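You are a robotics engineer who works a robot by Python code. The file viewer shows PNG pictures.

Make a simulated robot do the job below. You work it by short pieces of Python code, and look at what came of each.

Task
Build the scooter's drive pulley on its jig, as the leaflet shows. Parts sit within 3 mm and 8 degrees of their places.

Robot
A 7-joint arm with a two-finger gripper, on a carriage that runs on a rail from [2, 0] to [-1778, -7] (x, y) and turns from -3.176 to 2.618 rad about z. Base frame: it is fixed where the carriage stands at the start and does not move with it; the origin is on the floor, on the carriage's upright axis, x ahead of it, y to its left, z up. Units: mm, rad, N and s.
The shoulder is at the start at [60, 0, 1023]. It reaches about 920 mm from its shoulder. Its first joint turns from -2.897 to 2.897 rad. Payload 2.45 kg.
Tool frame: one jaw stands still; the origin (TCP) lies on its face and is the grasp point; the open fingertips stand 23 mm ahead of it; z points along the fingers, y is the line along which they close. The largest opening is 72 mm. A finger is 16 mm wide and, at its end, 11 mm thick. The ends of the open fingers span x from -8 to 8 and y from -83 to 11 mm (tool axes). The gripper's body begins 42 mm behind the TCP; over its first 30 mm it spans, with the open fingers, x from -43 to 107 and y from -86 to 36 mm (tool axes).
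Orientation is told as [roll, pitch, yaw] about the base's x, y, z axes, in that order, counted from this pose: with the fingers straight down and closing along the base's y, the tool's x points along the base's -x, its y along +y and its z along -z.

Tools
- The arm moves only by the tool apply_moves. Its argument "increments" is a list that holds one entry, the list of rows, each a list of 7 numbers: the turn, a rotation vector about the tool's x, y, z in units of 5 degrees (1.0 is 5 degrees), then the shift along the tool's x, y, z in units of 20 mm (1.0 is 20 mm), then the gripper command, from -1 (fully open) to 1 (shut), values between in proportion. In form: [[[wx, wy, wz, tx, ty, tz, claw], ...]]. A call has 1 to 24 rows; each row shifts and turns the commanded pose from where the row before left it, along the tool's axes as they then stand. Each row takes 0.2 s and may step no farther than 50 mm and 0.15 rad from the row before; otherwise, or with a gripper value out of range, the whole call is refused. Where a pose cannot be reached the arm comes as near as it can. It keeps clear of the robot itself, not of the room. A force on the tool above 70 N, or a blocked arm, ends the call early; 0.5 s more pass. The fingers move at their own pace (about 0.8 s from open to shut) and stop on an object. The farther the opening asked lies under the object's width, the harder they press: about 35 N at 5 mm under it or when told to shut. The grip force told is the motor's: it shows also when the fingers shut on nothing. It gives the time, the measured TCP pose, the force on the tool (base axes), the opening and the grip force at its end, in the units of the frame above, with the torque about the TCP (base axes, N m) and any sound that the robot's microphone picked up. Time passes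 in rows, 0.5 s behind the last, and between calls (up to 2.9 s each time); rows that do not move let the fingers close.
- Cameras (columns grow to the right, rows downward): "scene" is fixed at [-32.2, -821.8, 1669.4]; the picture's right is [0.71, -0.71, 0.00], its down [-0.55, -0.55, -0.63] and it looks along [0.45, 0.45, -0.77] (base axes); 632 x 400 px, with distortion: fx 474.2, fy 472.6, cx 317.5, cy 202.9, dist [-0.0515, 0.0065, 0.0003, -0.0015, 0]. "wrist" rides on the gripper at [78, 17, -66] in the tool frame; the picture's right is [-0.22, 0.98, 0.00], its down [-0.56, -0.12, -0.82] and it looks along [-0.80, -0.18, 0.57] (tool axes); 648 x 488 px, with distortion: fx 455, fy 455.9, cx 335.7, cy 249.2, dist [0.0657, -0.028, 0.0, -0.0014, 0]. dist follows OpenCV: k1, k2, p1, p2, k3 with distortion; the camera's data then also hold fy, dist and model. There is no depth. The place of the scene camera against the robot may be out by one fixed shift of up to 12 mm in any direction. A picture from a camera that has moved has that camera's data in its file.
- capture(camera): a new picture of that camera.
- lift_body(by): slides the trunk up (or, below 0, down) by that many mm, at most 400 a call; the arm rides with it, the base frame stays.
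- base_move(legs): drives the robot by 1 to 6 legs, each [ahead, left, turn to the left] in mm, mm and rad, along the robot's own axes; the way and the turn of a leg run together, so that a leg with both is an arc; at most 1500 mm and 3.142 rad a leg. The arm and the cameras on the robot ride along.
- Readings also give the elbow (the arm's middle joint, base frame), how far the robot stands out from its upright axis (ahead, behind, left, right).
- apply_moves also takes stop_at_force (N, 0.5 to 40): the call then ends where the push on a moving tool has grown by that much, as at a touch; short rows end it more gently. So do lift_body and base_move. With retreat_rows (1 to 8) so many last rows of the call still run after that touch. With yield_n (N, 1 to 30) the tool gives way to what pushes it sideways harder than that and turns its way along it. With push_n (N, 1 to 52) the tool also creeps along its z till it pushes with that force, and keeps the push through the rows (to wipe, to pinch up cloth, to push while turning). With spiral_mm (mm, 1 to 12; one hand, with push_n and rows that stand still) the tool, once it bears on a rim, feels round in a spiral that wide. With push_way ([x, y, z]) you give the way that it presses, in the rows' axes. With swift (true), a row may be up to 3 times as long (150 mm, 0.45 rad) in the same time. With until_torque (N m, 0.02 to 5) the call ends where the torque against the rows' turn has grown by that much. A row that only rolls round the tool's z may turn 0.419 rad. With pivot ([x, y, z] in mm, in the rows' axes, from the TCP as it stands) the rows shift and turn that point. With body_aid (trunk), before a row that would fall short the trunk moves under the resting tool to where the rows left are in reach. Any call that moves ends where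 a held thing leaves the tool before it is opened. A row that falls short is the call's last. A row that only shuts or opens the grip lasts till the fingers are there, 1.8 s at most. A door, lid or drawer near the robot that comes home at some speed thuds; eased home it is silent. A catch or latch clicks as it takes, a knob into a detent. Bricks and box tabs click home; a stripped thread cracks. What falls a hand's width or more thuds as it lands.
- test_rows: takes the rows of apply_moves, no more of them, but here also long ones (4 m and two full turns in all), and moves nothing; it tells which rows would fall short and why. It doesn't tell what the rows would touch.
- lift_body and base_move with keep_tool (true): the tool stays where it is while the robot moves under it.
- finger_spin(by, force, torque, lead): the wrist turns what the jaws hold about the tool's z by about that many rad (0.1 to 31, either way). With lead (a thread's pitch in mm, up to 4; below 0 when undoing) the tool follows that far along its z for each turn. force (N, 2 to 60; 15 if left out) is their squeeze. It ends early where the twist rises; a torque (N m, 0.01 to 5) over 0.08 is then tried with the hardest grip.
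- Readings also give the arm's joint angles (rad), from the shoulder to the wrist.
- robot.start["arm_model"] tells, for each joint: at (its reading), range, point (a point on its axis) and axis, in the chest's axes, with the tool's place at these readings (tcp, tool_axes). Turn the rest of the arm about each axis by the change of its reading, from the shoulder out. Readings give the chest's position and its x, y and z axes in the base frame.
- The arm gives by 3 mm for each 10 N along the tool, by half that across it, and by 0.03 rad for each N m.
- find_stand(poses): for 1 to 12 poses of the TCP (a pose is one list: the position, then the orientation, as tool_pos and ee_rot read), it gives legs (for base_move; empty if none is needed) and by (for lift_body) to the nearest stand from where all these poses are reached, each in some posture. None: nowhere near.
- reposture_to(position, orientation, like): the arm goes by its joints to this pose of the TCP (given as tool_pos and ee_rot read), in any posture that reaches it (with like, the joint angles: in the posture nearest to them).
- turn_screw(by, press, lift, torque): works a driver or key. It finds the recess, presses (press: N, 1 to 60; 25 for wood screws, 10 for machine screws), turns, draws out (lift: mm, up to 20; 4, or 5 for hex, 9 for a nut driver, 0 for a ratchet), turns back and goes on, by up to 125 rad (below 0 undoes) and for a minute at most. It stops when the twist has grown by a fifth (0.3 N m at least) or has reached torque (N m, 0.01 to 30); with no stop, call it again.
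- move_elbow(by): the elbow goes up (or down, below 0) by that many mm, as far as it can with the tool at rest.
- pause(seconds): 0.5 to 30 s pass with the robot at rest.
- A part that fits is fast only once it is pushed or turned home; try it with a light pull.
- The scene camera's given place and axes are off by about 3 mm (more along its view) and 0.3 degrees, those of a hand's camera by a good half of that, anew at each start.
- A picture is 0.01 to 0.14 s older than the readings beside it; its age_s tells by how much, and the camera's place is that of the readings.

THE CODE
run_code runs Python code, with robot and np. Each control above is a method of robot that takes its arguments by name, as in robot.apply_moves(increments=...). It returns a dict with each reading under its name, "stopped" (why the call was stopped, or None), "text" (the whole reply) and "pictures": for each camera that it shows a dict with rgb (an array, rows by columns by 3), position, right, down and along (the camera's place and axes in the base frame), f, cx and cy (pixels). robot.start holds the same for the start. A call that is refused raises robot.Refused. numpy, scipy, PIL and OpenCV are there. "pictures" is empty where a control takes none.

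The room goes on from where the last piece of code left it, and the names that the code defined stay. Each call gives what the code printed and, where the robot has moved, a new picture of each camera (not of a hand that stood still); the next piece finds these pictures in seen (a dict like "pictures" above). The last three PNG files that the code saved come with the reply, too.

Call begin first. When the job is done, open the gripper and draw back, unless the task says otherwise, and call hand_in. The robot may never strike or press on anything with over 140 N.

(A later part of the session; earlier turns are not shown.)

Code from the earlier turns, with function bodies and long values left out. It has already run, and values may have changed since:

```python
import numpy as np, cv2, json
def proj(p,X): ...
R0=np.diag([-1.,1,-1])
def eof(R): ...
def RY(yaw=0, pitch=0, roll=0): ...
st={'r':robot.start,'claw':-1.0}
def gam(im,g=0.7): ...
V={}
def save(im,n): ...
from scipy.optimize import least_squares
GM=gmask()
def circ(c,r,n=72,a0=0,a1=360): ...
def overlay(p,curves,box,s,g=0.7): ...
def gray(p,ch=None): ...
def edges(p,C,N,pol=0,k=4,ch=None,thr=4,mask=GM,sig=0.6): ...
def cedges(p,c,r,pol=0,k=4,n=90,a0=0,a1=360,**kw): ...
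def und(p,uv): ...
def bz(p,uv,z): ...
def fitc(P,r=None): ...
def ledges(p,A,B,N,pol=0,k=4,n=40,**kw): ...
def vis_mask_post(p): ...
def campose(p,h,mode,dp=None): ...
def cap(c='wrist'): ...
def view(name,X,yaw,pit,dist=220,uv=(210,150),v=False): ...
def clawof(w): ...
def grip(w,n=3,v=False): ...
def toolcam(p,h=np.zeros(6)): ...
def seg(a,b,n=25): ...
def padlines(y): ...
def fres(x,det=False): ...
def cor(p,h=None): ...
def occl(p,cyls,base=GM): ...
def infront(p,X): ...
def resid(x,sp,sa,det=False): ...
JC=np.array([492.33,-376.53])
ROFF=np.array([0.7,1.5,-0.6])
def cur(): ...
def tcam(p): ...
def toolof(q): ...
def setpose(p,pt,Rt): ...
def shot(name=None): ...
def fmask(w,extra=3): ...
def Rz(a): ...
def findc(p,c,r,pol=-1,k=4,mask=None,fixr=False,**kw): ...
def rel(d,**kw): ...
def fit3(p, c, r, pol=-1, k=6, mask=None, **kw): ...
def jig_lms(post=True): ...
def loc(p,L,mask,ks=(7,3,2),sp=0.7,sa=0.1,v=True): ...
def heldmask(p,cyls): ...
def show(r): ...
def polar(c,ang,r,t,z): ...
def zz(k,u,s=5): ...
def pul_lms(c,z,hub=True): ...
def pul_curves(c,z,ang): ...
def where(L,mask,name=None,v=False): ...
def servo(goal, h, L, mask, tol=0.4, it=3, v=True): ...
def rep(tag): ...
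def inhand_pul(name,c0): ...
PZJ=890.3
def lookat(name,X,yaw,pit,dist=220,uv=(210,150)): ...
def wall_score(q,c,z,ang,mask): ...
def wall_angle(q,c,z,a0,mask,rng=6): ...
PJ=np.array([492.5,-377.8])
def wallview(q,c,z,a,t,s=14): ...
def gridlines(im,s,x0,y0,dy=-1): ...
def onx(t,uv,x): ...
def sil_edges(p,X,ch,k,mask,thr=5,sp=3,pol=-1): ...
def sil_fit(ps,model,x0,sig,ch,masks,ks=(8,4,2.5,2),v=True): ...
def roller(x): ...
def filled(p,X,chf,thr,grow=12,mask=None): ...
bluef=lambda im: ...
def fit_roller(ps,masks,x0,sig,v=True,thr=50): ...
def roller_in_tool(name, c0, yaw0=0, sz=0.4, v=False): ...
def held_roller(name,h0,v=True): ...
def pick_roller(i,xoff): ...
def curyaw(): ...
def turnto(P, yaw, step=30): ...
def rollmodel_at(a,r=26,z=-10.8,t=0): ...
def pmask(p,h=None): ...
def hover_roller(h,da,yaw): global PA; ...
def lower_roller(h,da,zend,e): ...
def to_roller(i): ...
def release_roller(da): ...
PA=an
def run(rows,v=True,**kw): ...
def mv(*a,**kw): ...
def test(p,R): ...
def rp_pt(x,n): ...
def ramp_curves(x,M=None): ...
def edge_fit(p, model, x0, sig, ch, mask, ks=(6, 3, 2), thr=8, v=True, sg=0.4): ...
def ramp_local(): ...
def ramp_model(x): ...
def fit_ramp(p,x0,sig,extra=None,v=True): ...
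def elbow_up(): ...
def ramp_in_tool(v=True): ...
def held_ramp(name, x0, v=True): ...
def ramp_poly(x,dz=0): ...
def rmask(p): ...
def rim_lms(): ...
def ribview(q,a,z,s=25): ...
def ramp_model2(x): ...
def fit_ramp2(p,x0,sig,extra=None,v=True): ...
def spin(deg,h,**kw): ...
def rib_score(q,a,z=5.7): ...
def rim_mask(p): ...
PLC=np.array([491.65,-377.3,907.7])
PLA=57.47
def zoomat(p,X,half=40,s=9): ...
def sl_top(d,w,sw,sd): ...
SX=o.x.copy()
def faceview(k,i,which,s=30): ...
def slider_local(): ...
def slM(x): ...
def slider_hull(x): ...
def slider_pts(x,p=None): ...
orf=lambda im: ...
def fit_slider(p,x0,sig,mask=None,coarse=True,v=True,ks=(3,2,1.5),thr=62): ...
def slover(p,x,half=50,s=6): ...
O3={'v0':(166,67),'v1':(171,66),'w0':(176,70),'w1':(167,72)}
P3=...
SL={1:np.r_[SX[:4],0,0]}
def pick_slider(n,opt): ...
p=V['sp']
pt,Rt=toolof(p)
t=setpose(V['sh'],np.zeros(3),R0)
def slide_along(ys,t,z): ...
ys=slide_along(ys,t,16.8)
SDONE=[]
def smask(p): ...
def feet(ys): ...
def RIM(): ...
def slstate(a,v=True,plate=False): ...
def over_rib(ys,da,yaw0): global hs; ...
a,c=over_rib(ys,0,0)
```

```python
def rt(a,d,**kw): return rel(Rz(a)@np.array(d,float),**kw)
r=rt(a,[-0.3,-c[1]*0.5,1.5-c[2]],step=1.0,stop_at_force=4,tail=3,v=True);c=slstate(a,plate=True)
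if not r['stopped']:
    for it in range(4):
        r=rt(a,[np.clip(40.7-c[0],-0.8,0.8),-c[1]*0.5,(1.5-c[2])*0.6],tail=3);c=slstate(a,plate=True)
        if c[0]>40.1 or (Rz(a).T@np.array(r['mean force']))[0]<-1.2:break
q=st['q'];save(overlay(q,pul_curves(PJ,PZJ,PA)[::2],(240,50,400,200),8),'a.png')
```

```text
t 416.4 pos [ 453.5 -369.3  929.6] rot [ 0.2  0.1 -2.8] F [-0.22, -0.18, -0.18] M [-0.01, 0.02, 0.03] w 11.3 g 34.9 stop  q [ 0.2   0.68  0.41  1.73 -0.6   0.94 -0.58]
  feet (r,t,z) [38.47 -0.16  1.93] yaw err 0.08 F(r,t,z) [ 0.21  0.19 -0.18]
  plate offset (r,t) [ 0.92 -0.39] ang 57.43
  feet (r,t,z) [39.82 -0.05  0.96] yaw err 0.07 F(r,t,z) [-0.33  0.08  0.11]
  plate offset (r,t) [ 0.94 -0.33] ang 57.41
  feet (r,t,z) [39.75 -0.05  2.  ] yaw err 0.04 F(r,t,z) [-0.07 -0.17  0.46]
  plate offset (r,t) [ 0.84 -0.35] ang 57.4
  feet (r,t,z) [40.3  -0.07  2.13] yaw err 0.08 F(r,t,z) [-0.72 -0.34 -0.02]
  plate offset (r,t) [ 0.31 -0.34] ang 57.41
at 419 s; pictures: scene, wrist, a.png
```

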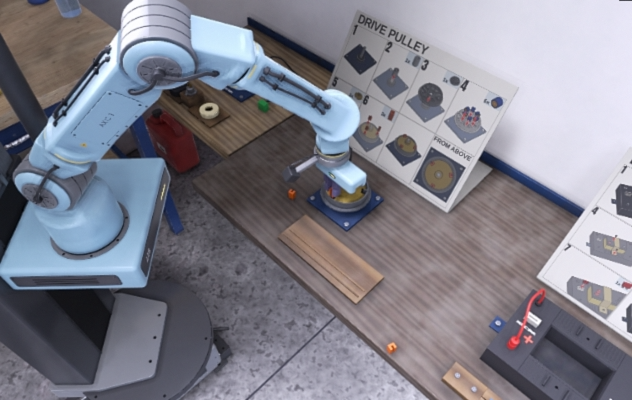

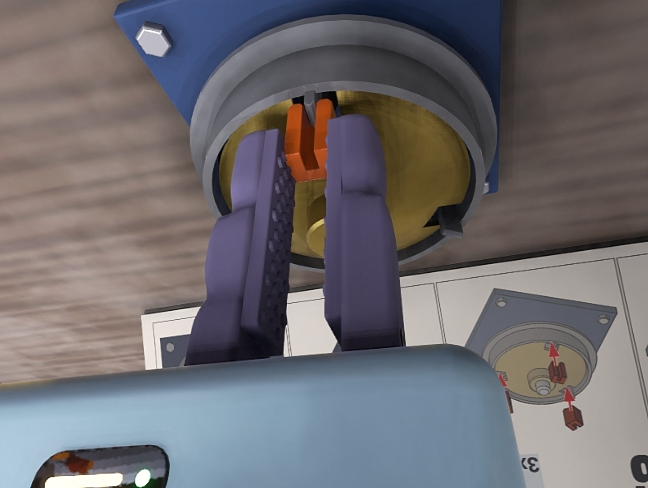

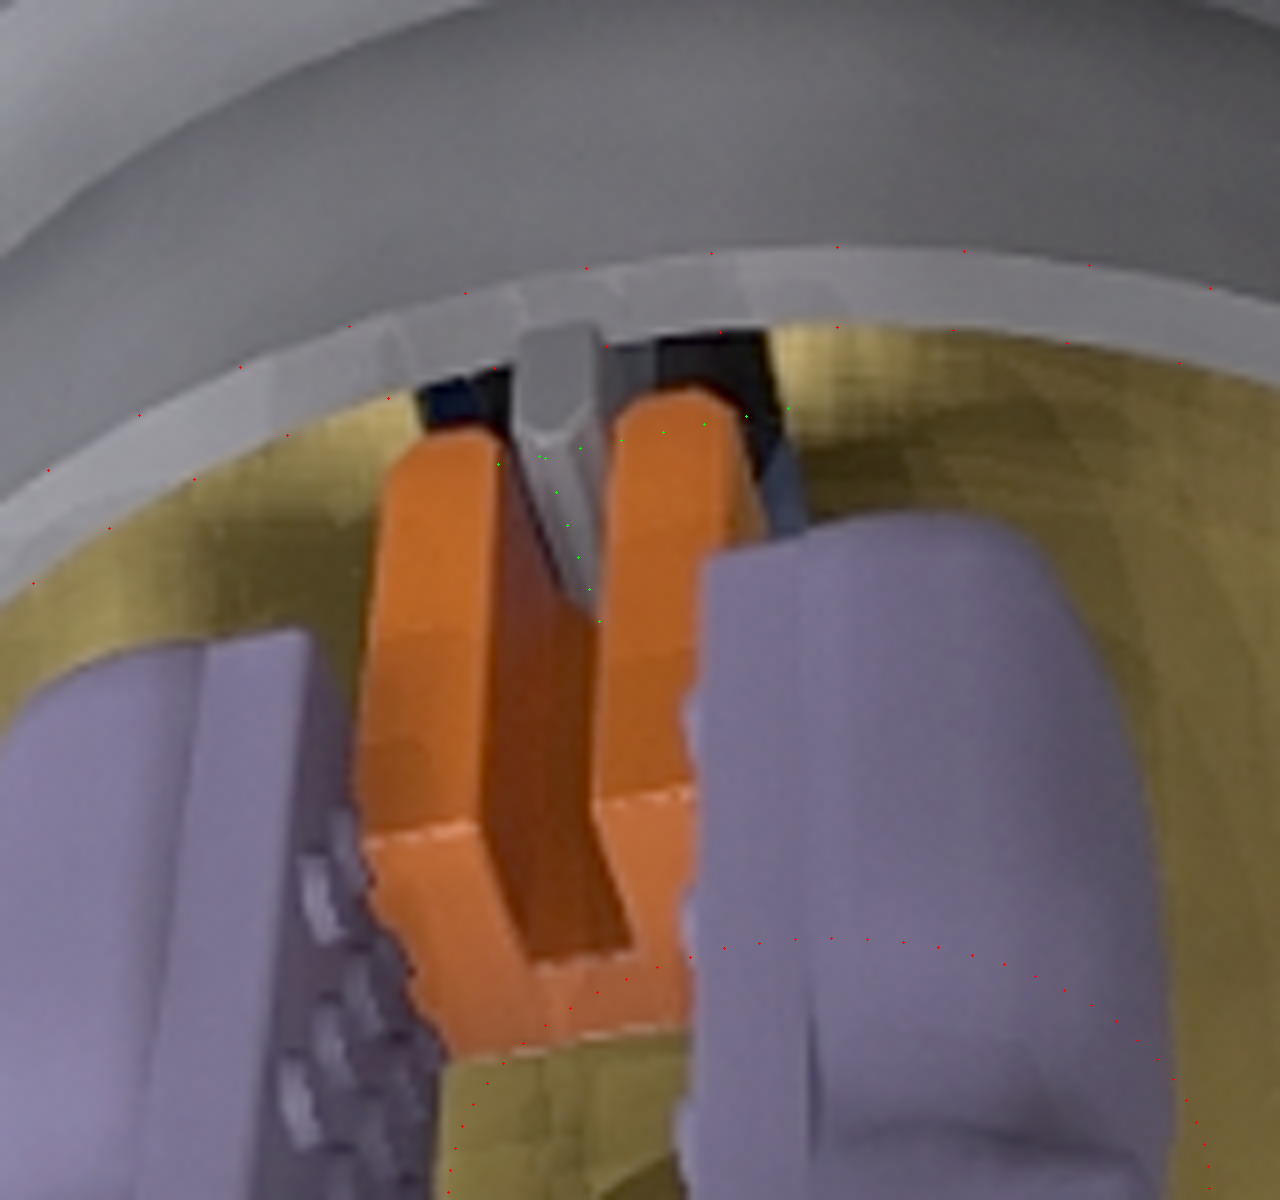

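```python
r=rt(a,[0.1,-0.1,-7],step=1.0,stop_at_force=5,tail=3,v=True);c=slstate(a,plate=True)
if not r['stopped']:
    r=rt(a,[np.clip(40.0-c[0],-.3,.3),0,-12.5-c[2]],step=1.0,stop_at_force=5,tail=3,v=True);c=slstate(a,plate=True)
q=st['q'];save(overlay(q,pul_curves(PJ,PZJ,PA)[::2],(240,70,400,220),8),'a.png')
```

```text
t 421.5 pos [ 449.9 -369.8  921.9] rot [ 0.2  0.1 -2.8] F [0.11, -0.04, -0.01] M [0.02, 0.0, 0.01] w 11.3 g 35.1 stop  q [ 0.2   0.69  0.4   1.74 -0.6   0.92 -0.57]
  feet (r,t,z) [40.23  0.37 -5.19] yaw err 0.11 F(r,t,z) [-0.11  0.03 -0.01]
  plate offset (r,t) [-0.09 -0.37] ang 57.86
t 423.9 pos [ 450.9 -369.6  916.5] rot [ 0.1  0.1 -2.9] F [-1.03, 0.2, 4.44] M [-0.05, 0.04, -0.01] w 11.3 g 34.7 stop  q [ 0.2   0.7   0.4   1.75 -0.6   0.9  -0.56]
  feet (r,t,z) [ 39.56   0.02 -10.41] yaw err 0.05 F(r,t,z) [ 1.04 -0.15  4.44]
  plate offset (r,t) [-0.22 -0.28] ang 57.72
at 424 s; pictures: scene, wrist, a.png
```

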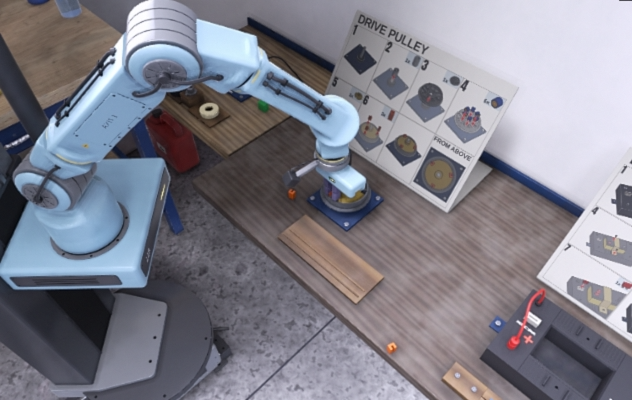

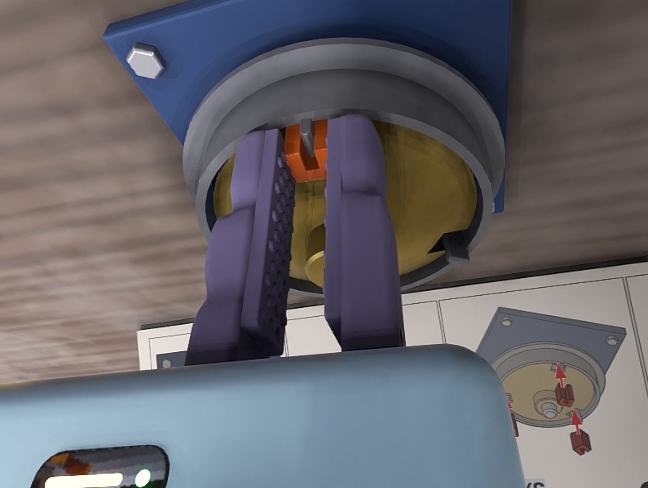

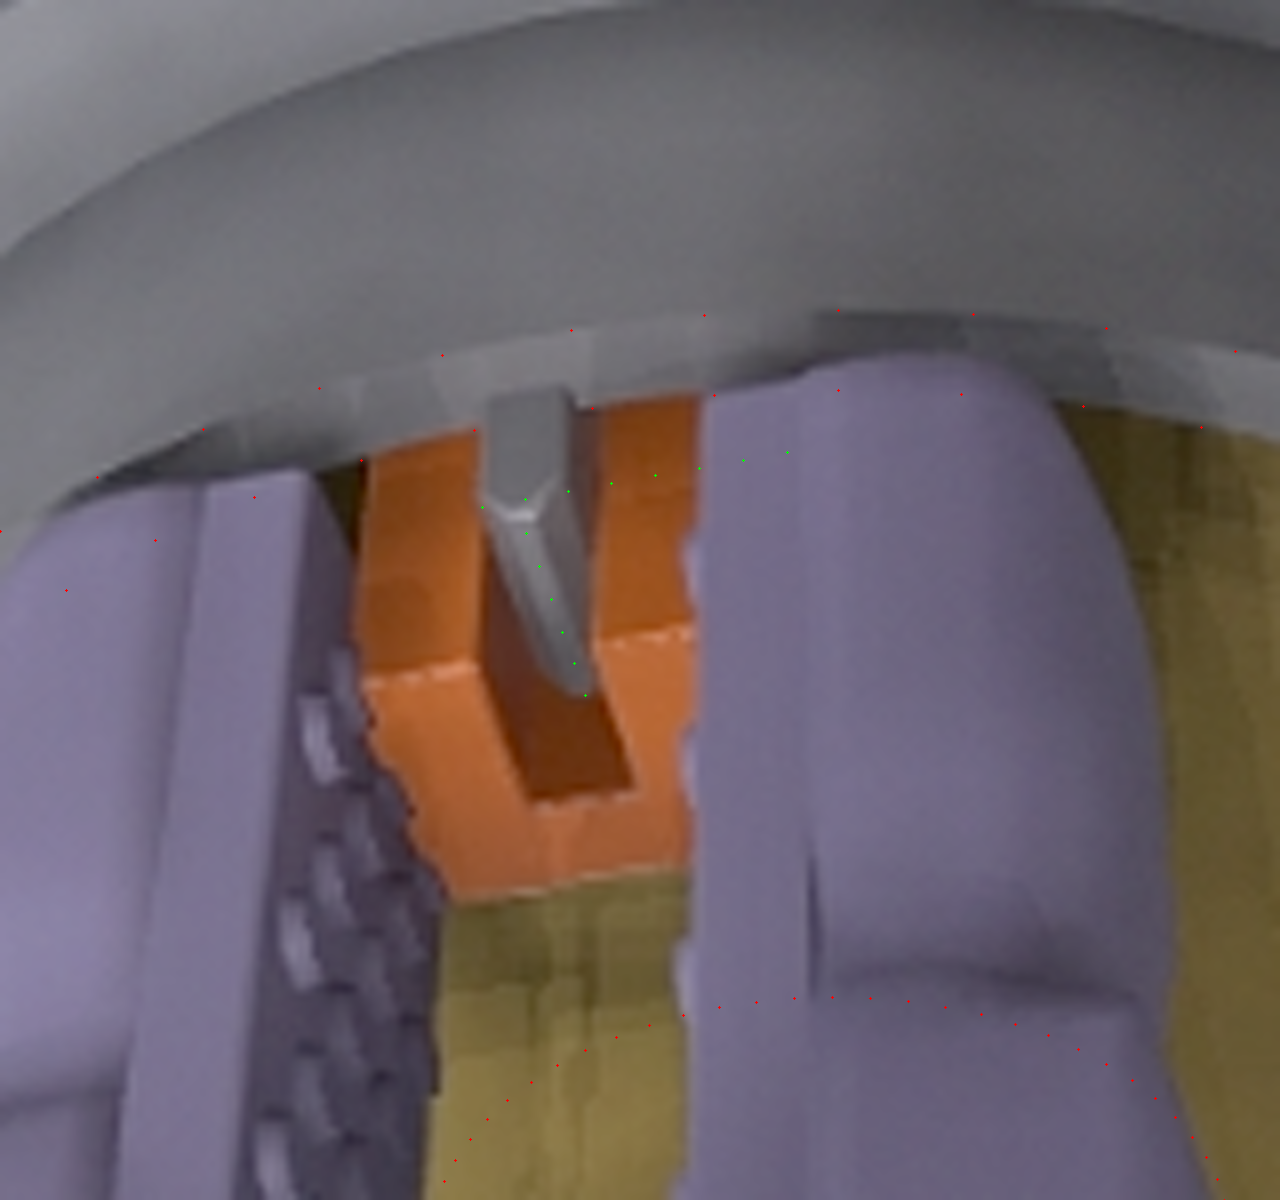

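```python
def release_slider(a):
    rel([0,0,0.8]);grip(20,n=4,v=True);rel(st['R']@[0,2,0]);rel([0,0,14],step=5,stop_at_force=4);rel([0,0,18],step=10,tail=1)
    st['ys']=None;SDONE.append(a)
    pt,Rt=where(RIM(),smask);q=st['q'];x=fit_slider(q,[*polar(PJ,a,39.8,0,PZJ+9.5),a,0,0],[1,1,1,3,2,2],coarse=False,ks=(3,2));print('  placed (r,t,top z)',Rz(a).T@(x[:3]-[*PJ,PZJ]))
    save(slover(q,x,60,8),'b.png')
release_slider(a)
ys=pick_slider(3,'A');t=setpose(V['sh'],np.zeros(3),R0)
y=fit_slider(t,ys,[3,3,3,1,1,2],coarse=False,ks=(2,1.5))
```

```text
t 425.9 pos [ 450.7 -369.6  916.7] rot [ 0.2  0.1 -2.8] F [0.0, 0.4, -0.14] M [0.03, -0.01, -0.02] w 20.0 g 0.0 stop  q [ 0.2   0.7   0.4   1.75 -0.6   0.9  -0.56]
  slider [ 451.63 -376.12  901.52  177.79    0.66   -0.42] n 135 med px 0.19
  placed (r,t,top z) [40.91  0.18 11.22]
  hover err [ 1.71  0.52 -2.8 ] ang 0.4
  hover err [ 0.69  0.01 -0.06] ang 0.5
  down err [-0.24 -0.45 -0.73]
t 438.1 pos [ 287.  -674.2  876.4] rot [-0.1 -0.4 72.4] F [0.52, 0.01, 1.32] M [-0.04, -0.03, 0.01] w 11.4 g 34.8 stop  q [ 0.68  1.13  0.56  0.98 -0.94  1.37 -2.58]
  slider [ -0.28  -5.6  -15.34 181.09   0.75   0.26] n 67 med px 0.23
  slider [  1.18  -6.02 -16.75 181.02   0.51   0.92] n 66 med px 0.17
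at 440 s; pictures: scene, wrist, b.png, c.png, a.png
```

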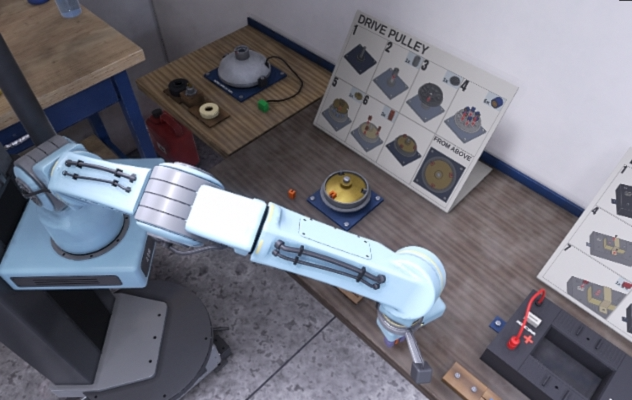

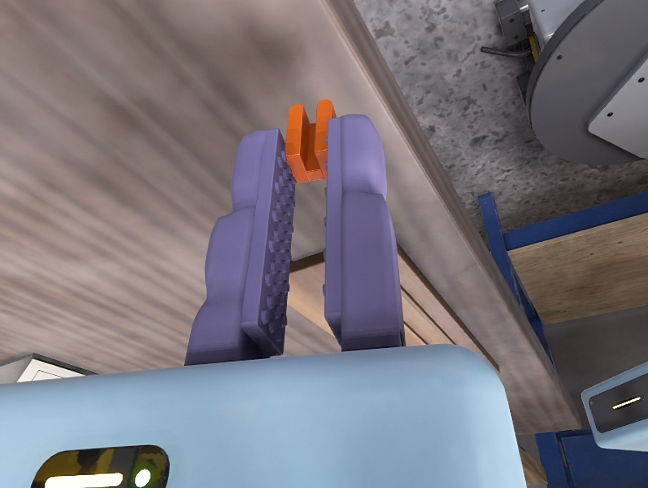

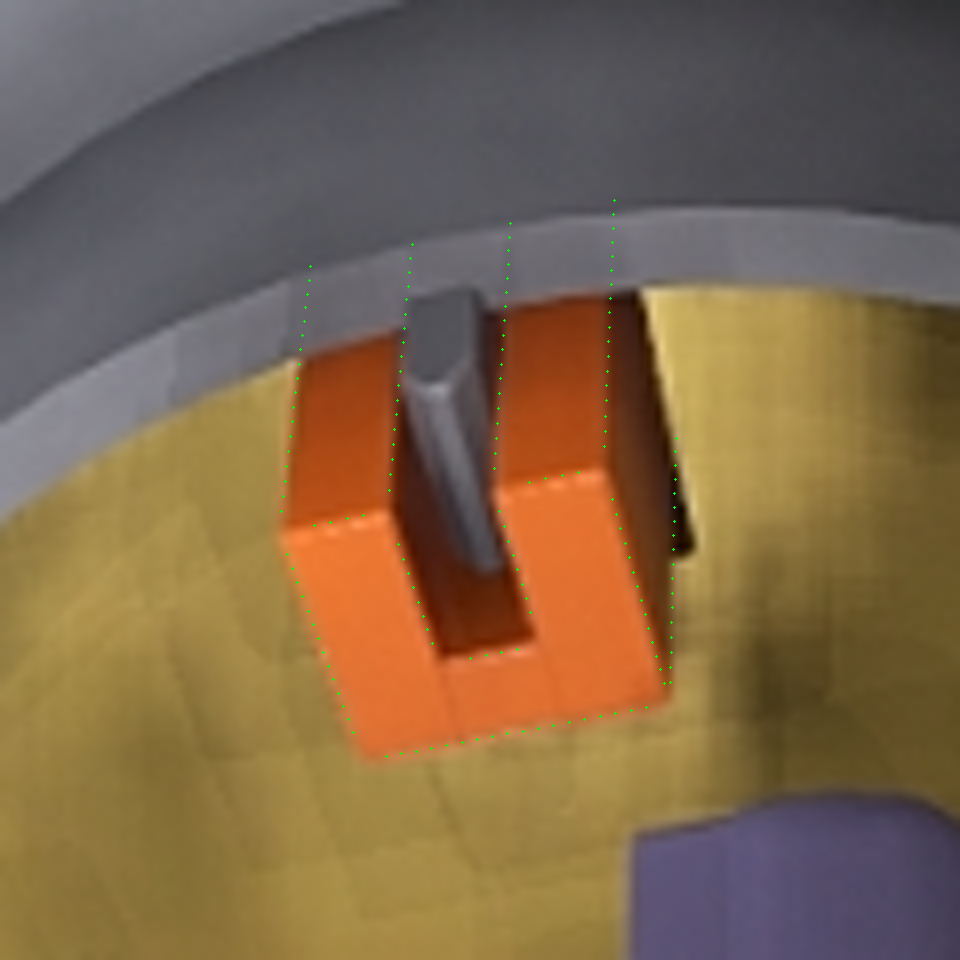

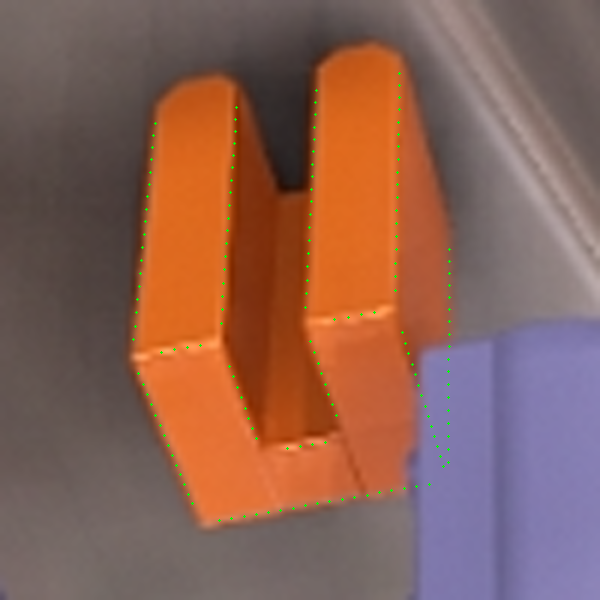

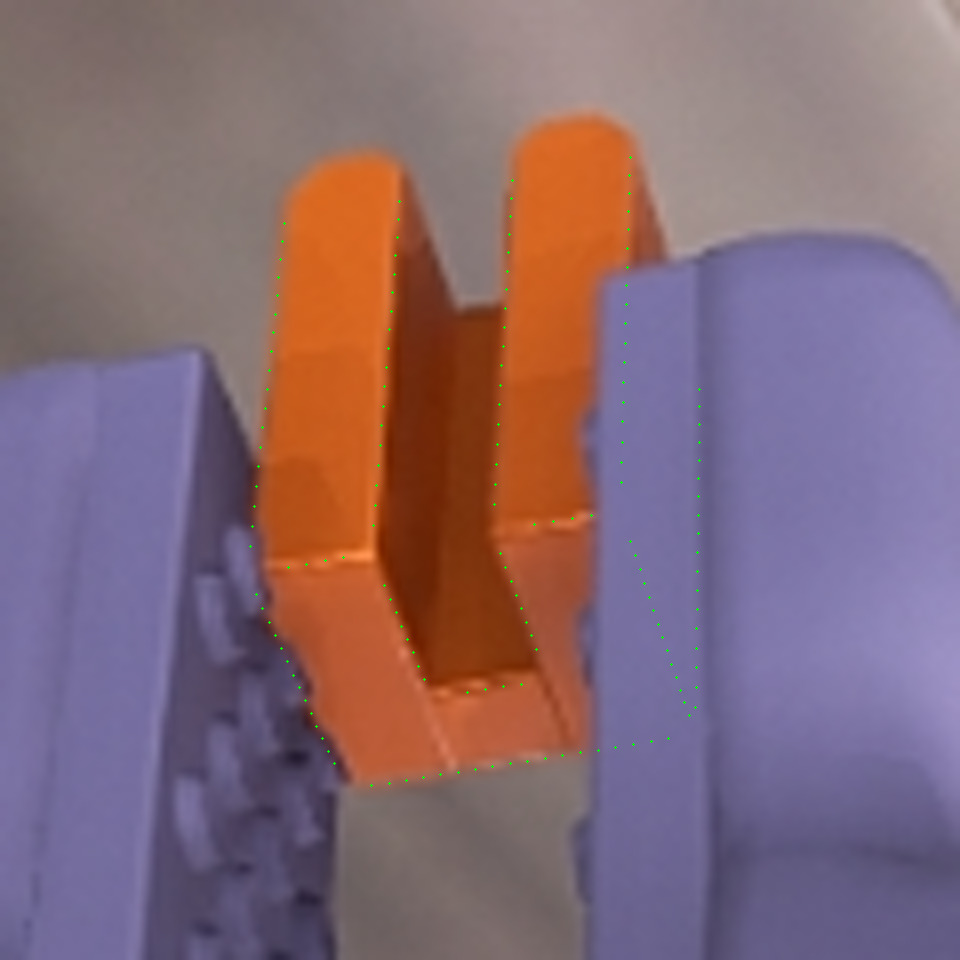

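```python
ys=slide_along(ys,t,16.2);ys[3:]=[180.4,0.4,0.4];print(ys)
PJ=np.array([491.6,-377.45]);PLC=np.array([491.7,-377.3,907.7])
def engage(a,c):
    r=rt(a,[np.clip(38.9-c[0],-.5,.5),-c[1]*0.5,1.7-c[2]],step=1.0,stop_at_force=4,tail=3,v=True);c=slstate(a,plate=True)
    if not r['stopped']:
        for it in range(4):
            if c[0]>39.85 or (Rz(a).T@np.array(st['r']['mean force']))[0]<-1.0:break
            r=rt(a,[np.clip(40.1-c[0],-0.7,0.7),-c[1]*0.5,(1.7-c[2])*0.6],tail=3);c=slstate(a,plate=True)
    q=st['q'];save(overlay(q,pul_curves(PJ,PZJ,PA)[::2],(240,50,400,200),8),'b.png');return r,c
mv([st['p'][0],st['p'][1],960],step=25);turnto([400,-480,985],0);elbow_up()
a,c=over_rib(ys,-120,-120);r,c=engage(a,c)
```

```text
[  0.54  -5.85 -16.2  180.4    0.4    0.4 ]
elbow [187.5, -282.4, 1311.7] [ 0.31  0.67  0.28  1.52 -0.52  1.16 -1.05] [ 0.6 -0.3 -1.6]
  servo err [ 0.53  0.77 -9.91] rot [ 0.03 -0.25  0.48]
  servo err [-0.86  0.09  0.36] rot [ 0.06 -0.24  0.45]
  servo err [-0.6  -0.19 -0.09] rot [ 0.06 -0.2   0.46]
  servo err [ 0.91 -0.2  -0.18] rot [ 0.05 -0.21  0.46]
  feet (r,t,z) [38.48  0.87  8.68] yaw err 0.46 F(r,t,z) [ 0.04 -0.05 -0.01]
  plate offset (r,t) [0.26 0.02] ang 57.89
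t 454.5 pos [ 518.2 -345.1  927.1] rot [   0.1    0.2 -122.6] F [-0.11, 0.14, -0.06] M [-0.03, -0.03, 0.0] w 11.4 g 34.5 stop  q [-0.33  0.74 -0.24  1.58 -0.05  1.    1.13]
  feet (r,t,z) [39.03 -0.3   1.17] yaw err 0.41 F(r,t,z) [ 0.06  0.17 -0.06]
  plate offset (r,t) [ 0.35 -0.01] ang 57.73
  feet (r,t,z) [39.94 -0.39  1.18] yaw err 0.42 F(r,t,z) [-0.01  0.02  0.2 ]
  plate offset (r,t) [0.21 0.04] ang 57.74
at 455 s; pictures: scene, wrist, a.png, b.png
```

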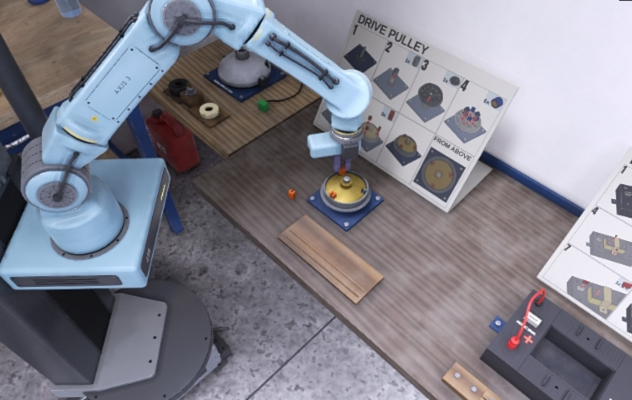

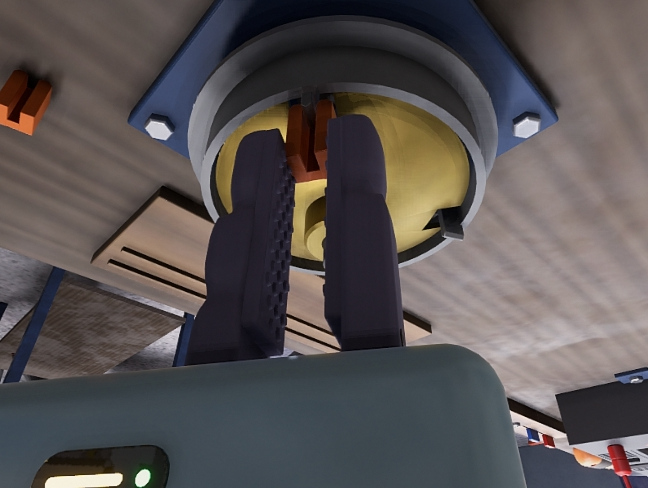

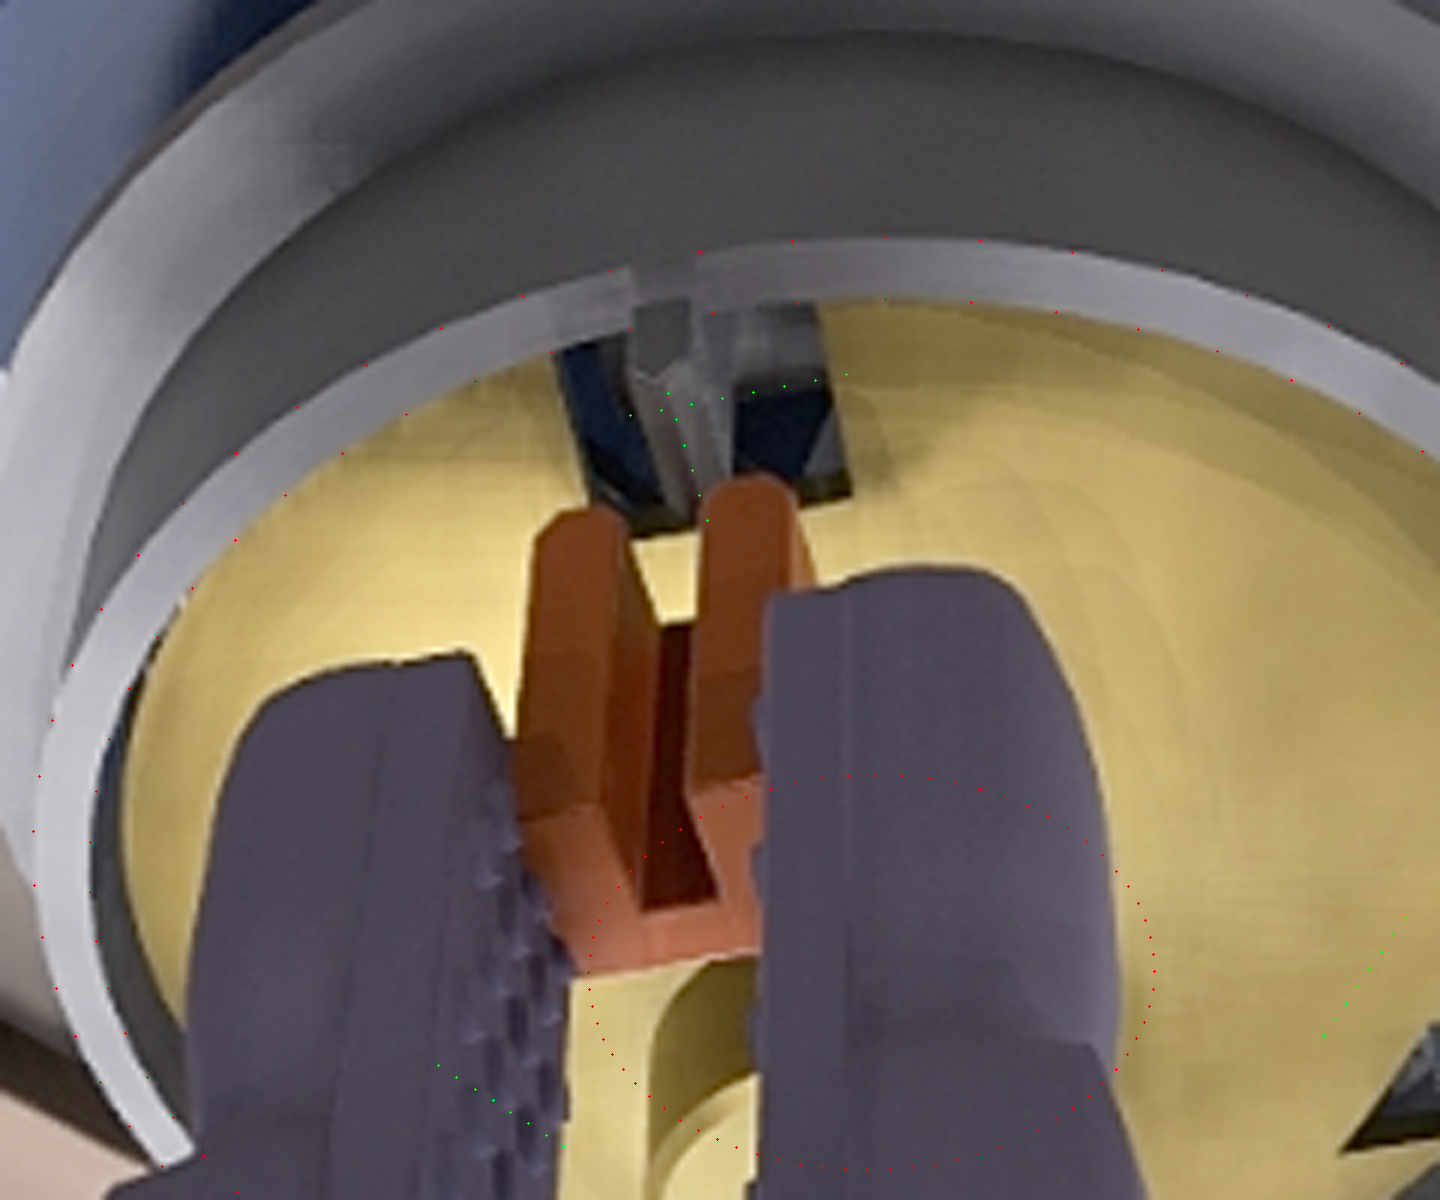

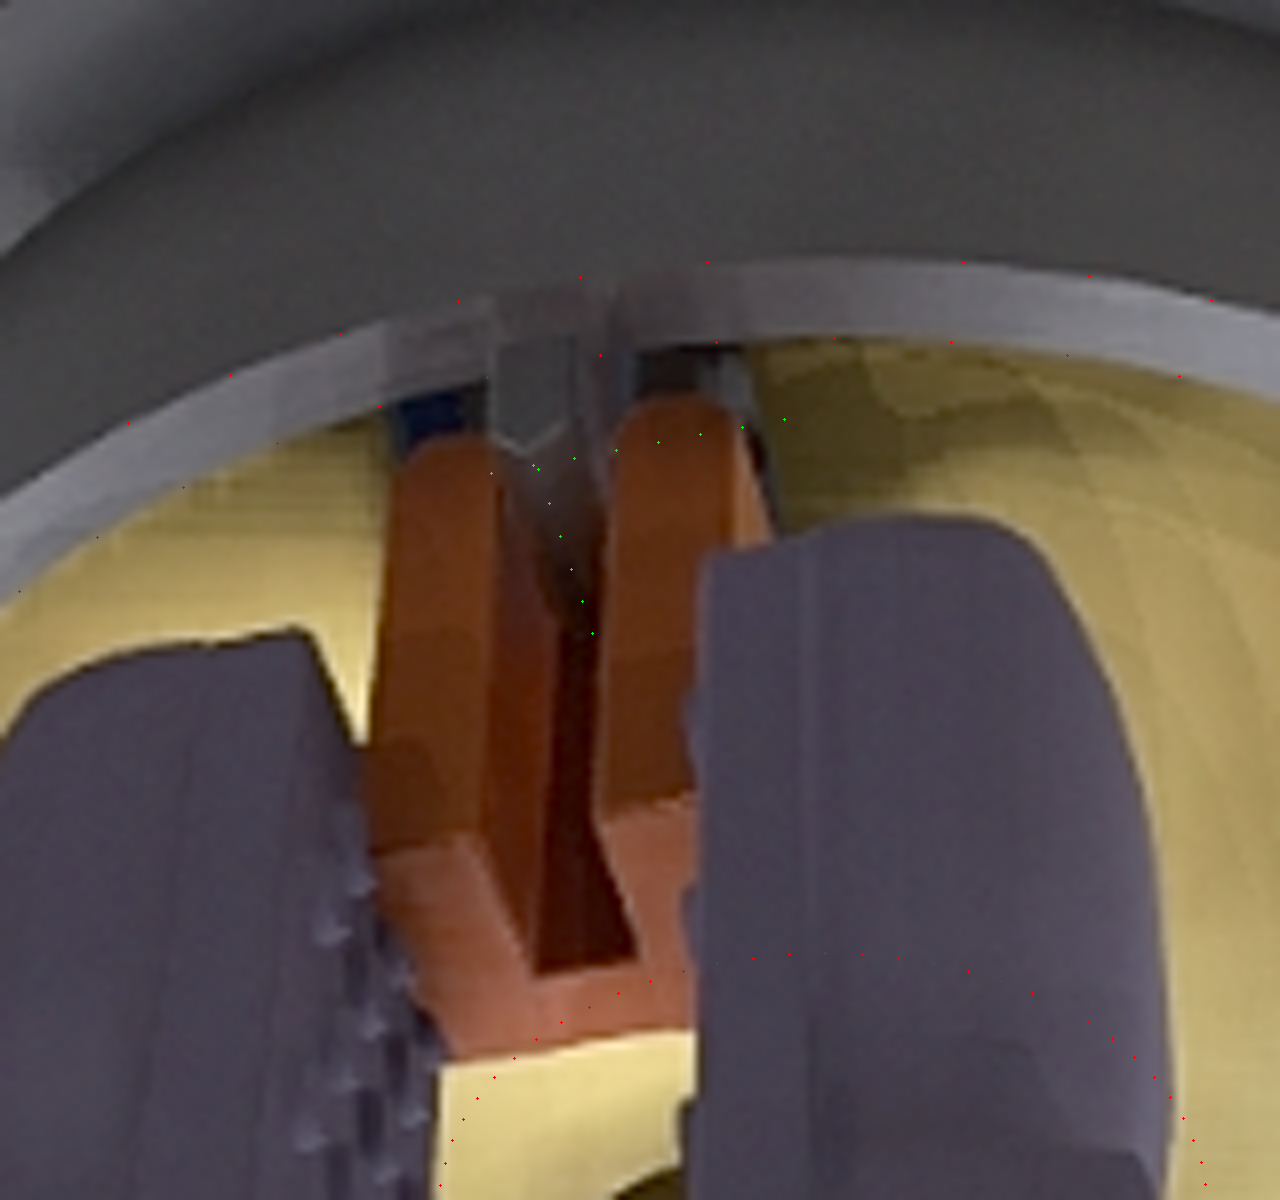

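```python
r=rt(a,[0.3,0.6,-6],step=1.0,stop_at_force=5,tail=3,v=True);c=slstate(a,plate=True)
if not r['stopped']:
    r=rt(a,[np.clip(39.9-c[0],-.3,.3),0,-12.2-c[2]],step=1.0,stop_at_force=5,tail=3,v=True);c=slstate(a,plate=True)
q=st['q'];save(overlay(q,pul_curves(PJ,PZJ,PA)[::2],(240,70,400,220),8),'a.png')
```

```text
t 457.6 pos [ 517.5 -345.4  921. ] rot [   0.2    0.4 -122.7] F [1.42, 1.07, 0.4] M [0.09, -0.1, -0.01] w 11.4 g 34.8 stop  q [-0.33  0.74 -0.24  1.59 -0.04  0.98  1.13]
  feet (r,t,z) [39.48  0.51 -5.11] yaw err 0.39 F(r,t,z) [ 1.67 -0.62  0.4 ]
  plate offset (r,t) [ 0.66 -0.43] ang 58.22
t 459.9 pos [ 517.9 -343.8  916.3] rot [   0.1    0.3 -122.6] F [0.6, -0.6, 1.2] M [0.01, 0.02, 0.0] w 11.4 g 34.4 stop stopped in row 9: the force on the tool changed by as much a q [-0.33  0.75 -0.24  1.59 -0.03  0.97  1.13]
  feet (r,t,z) [39.82  0.66 -9.23] yaw err 0.41 F(r,t,z) [-0.18 -0.83  1.2 ]
  plate offset (r,t) [-0.23 -0.34] ang 58.54
at 460 s; pictures: scene, wrist, a.png
```

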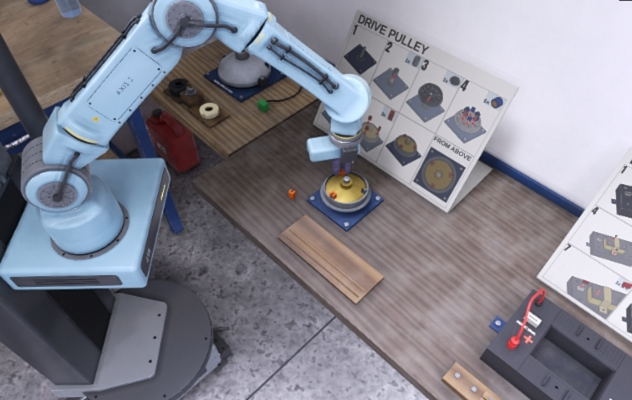

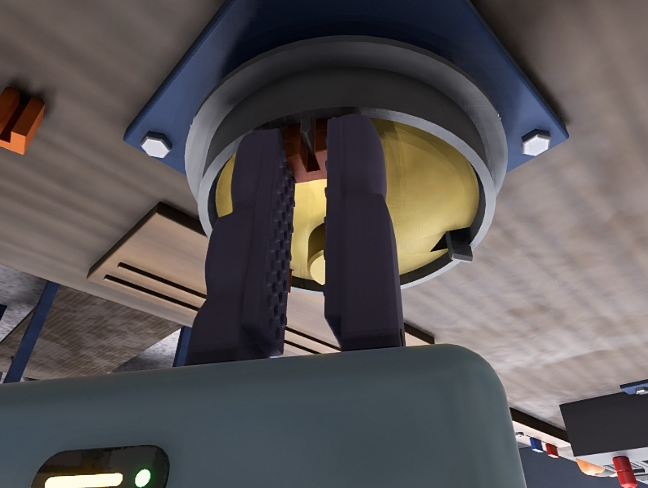

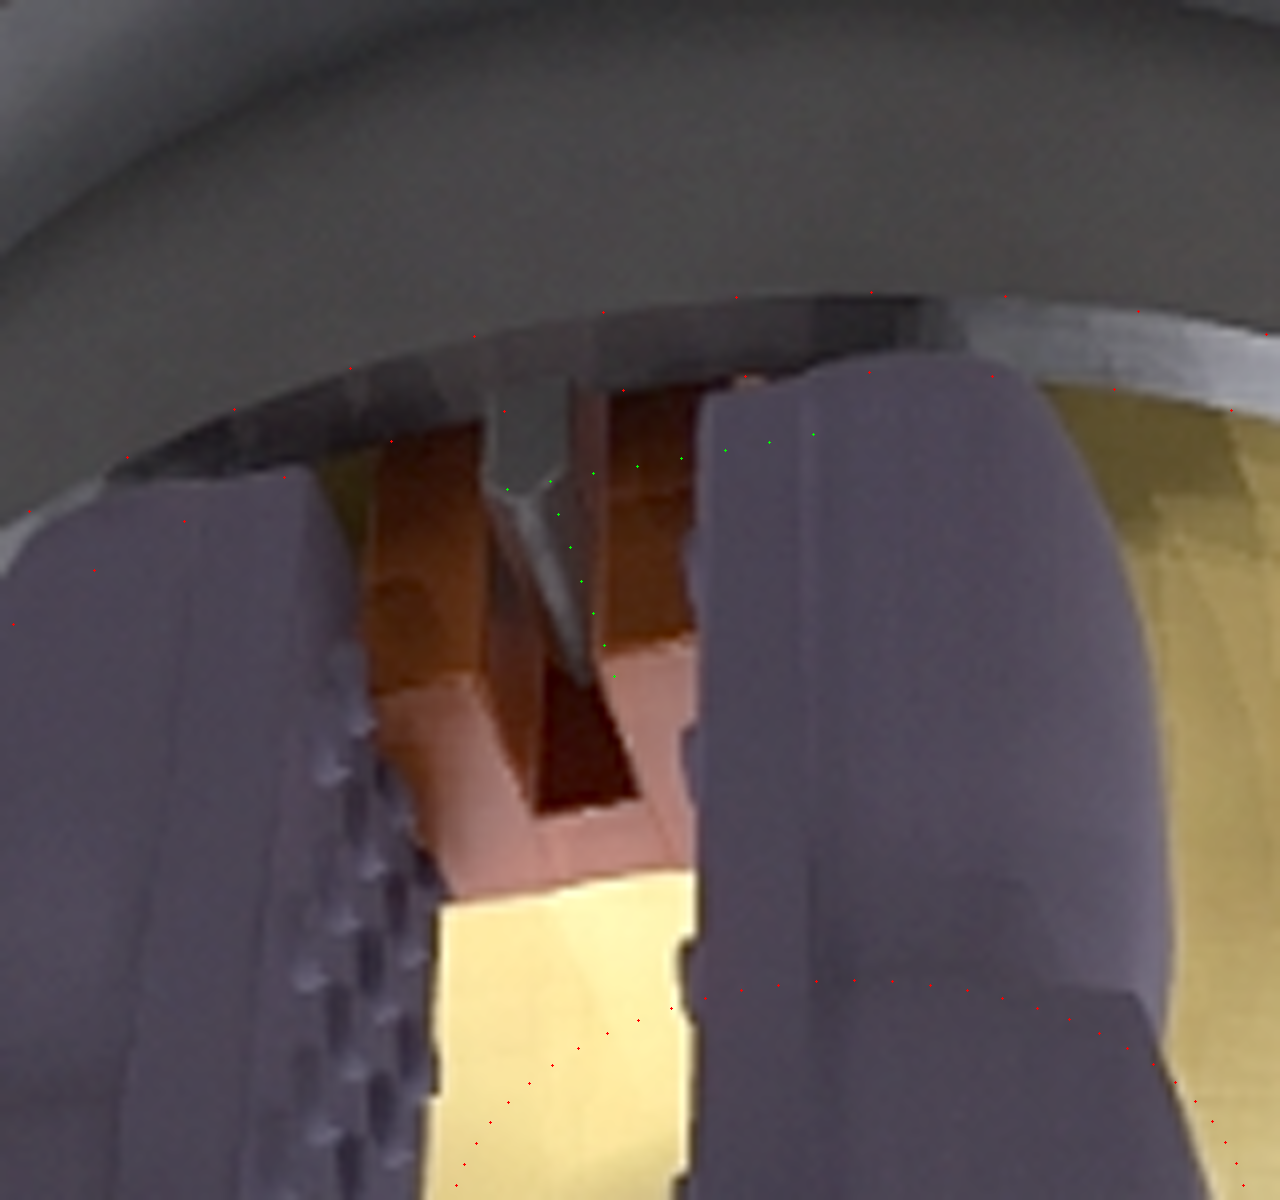

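```python
r=rel([0,0,-1.6],step=0.8,tail=3,v=True);c=slstate(a)
assert c[2]<-9.3
release_slider(a);PA=178.3
ys=pick_slider(1,'B');t=setpose(V['sh'],np.zeros(3),R0)
y=fit_slider(t,ys,[3,3,3,1,1,2],coarse=False,ks=(2,1.5))
```

```text
t 461.1 pos [ 517.9 -343.7  916.1] rot [   0.1    0.3 -122.6] F [0.48, 0.54, 4.57] M [0.01, 0.02, 0.03] w 11.4 g 35.2 stop  q [-0.33  0.75 -0.24  1.59 -0.03  0.97  1.13]
  feet (r,t,z) [39.7   0.68 -9.42] yaw err 0.4 F(r,t,z) [ 0.71 -0.11  4.57]
t 462.8 pos [ 516.8 -344.7  914.9] rot [   0.1    0.3 -122.6] F [0.52, -0.39, 0.68] M [-0.01, 0.01, 0.03] w 20.0 g 0.1 stop  q [-0.33  0.75 -0.24  1.59 -0.03  0.96  1.13]
  slider [ 512.4  -344.63  899.47   55.08    0.09    3.49] n 61 med px 0.4
  placed (r,t,top z) [38.85  0.16  9.17]
  hover err [ 2.92 -0.42 -0.89] ang -0.2
  hover err [ 0.11  0.5  -0.62] ang -0.3
  down err [-1.28 -0.73  1.01]
  down err [ 0.76 -0.1   0.55]
t 477.8 pos [ 412.3 -276.7  877.3] rot [-0.2 -0.3 12.1] F [0.07, -0.11, 0.21] M [0.01, 0.02, 0.0] w 11.1 g 34.9 stop  q [ 0.02  0.61  0.26  2.09 -0.47  0.56 -0.62]
  slider [ -0.86  -5.78 -16.53   0.11   1.17  -0.78] n 34 med px 0.16
  slider [ -1.47  -5.57 -15.79   0.25   1.06  -1.18] n 35 med px 0.13
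at 479 s; pictures: scene, wrist, b.png, c.png, a.png
```

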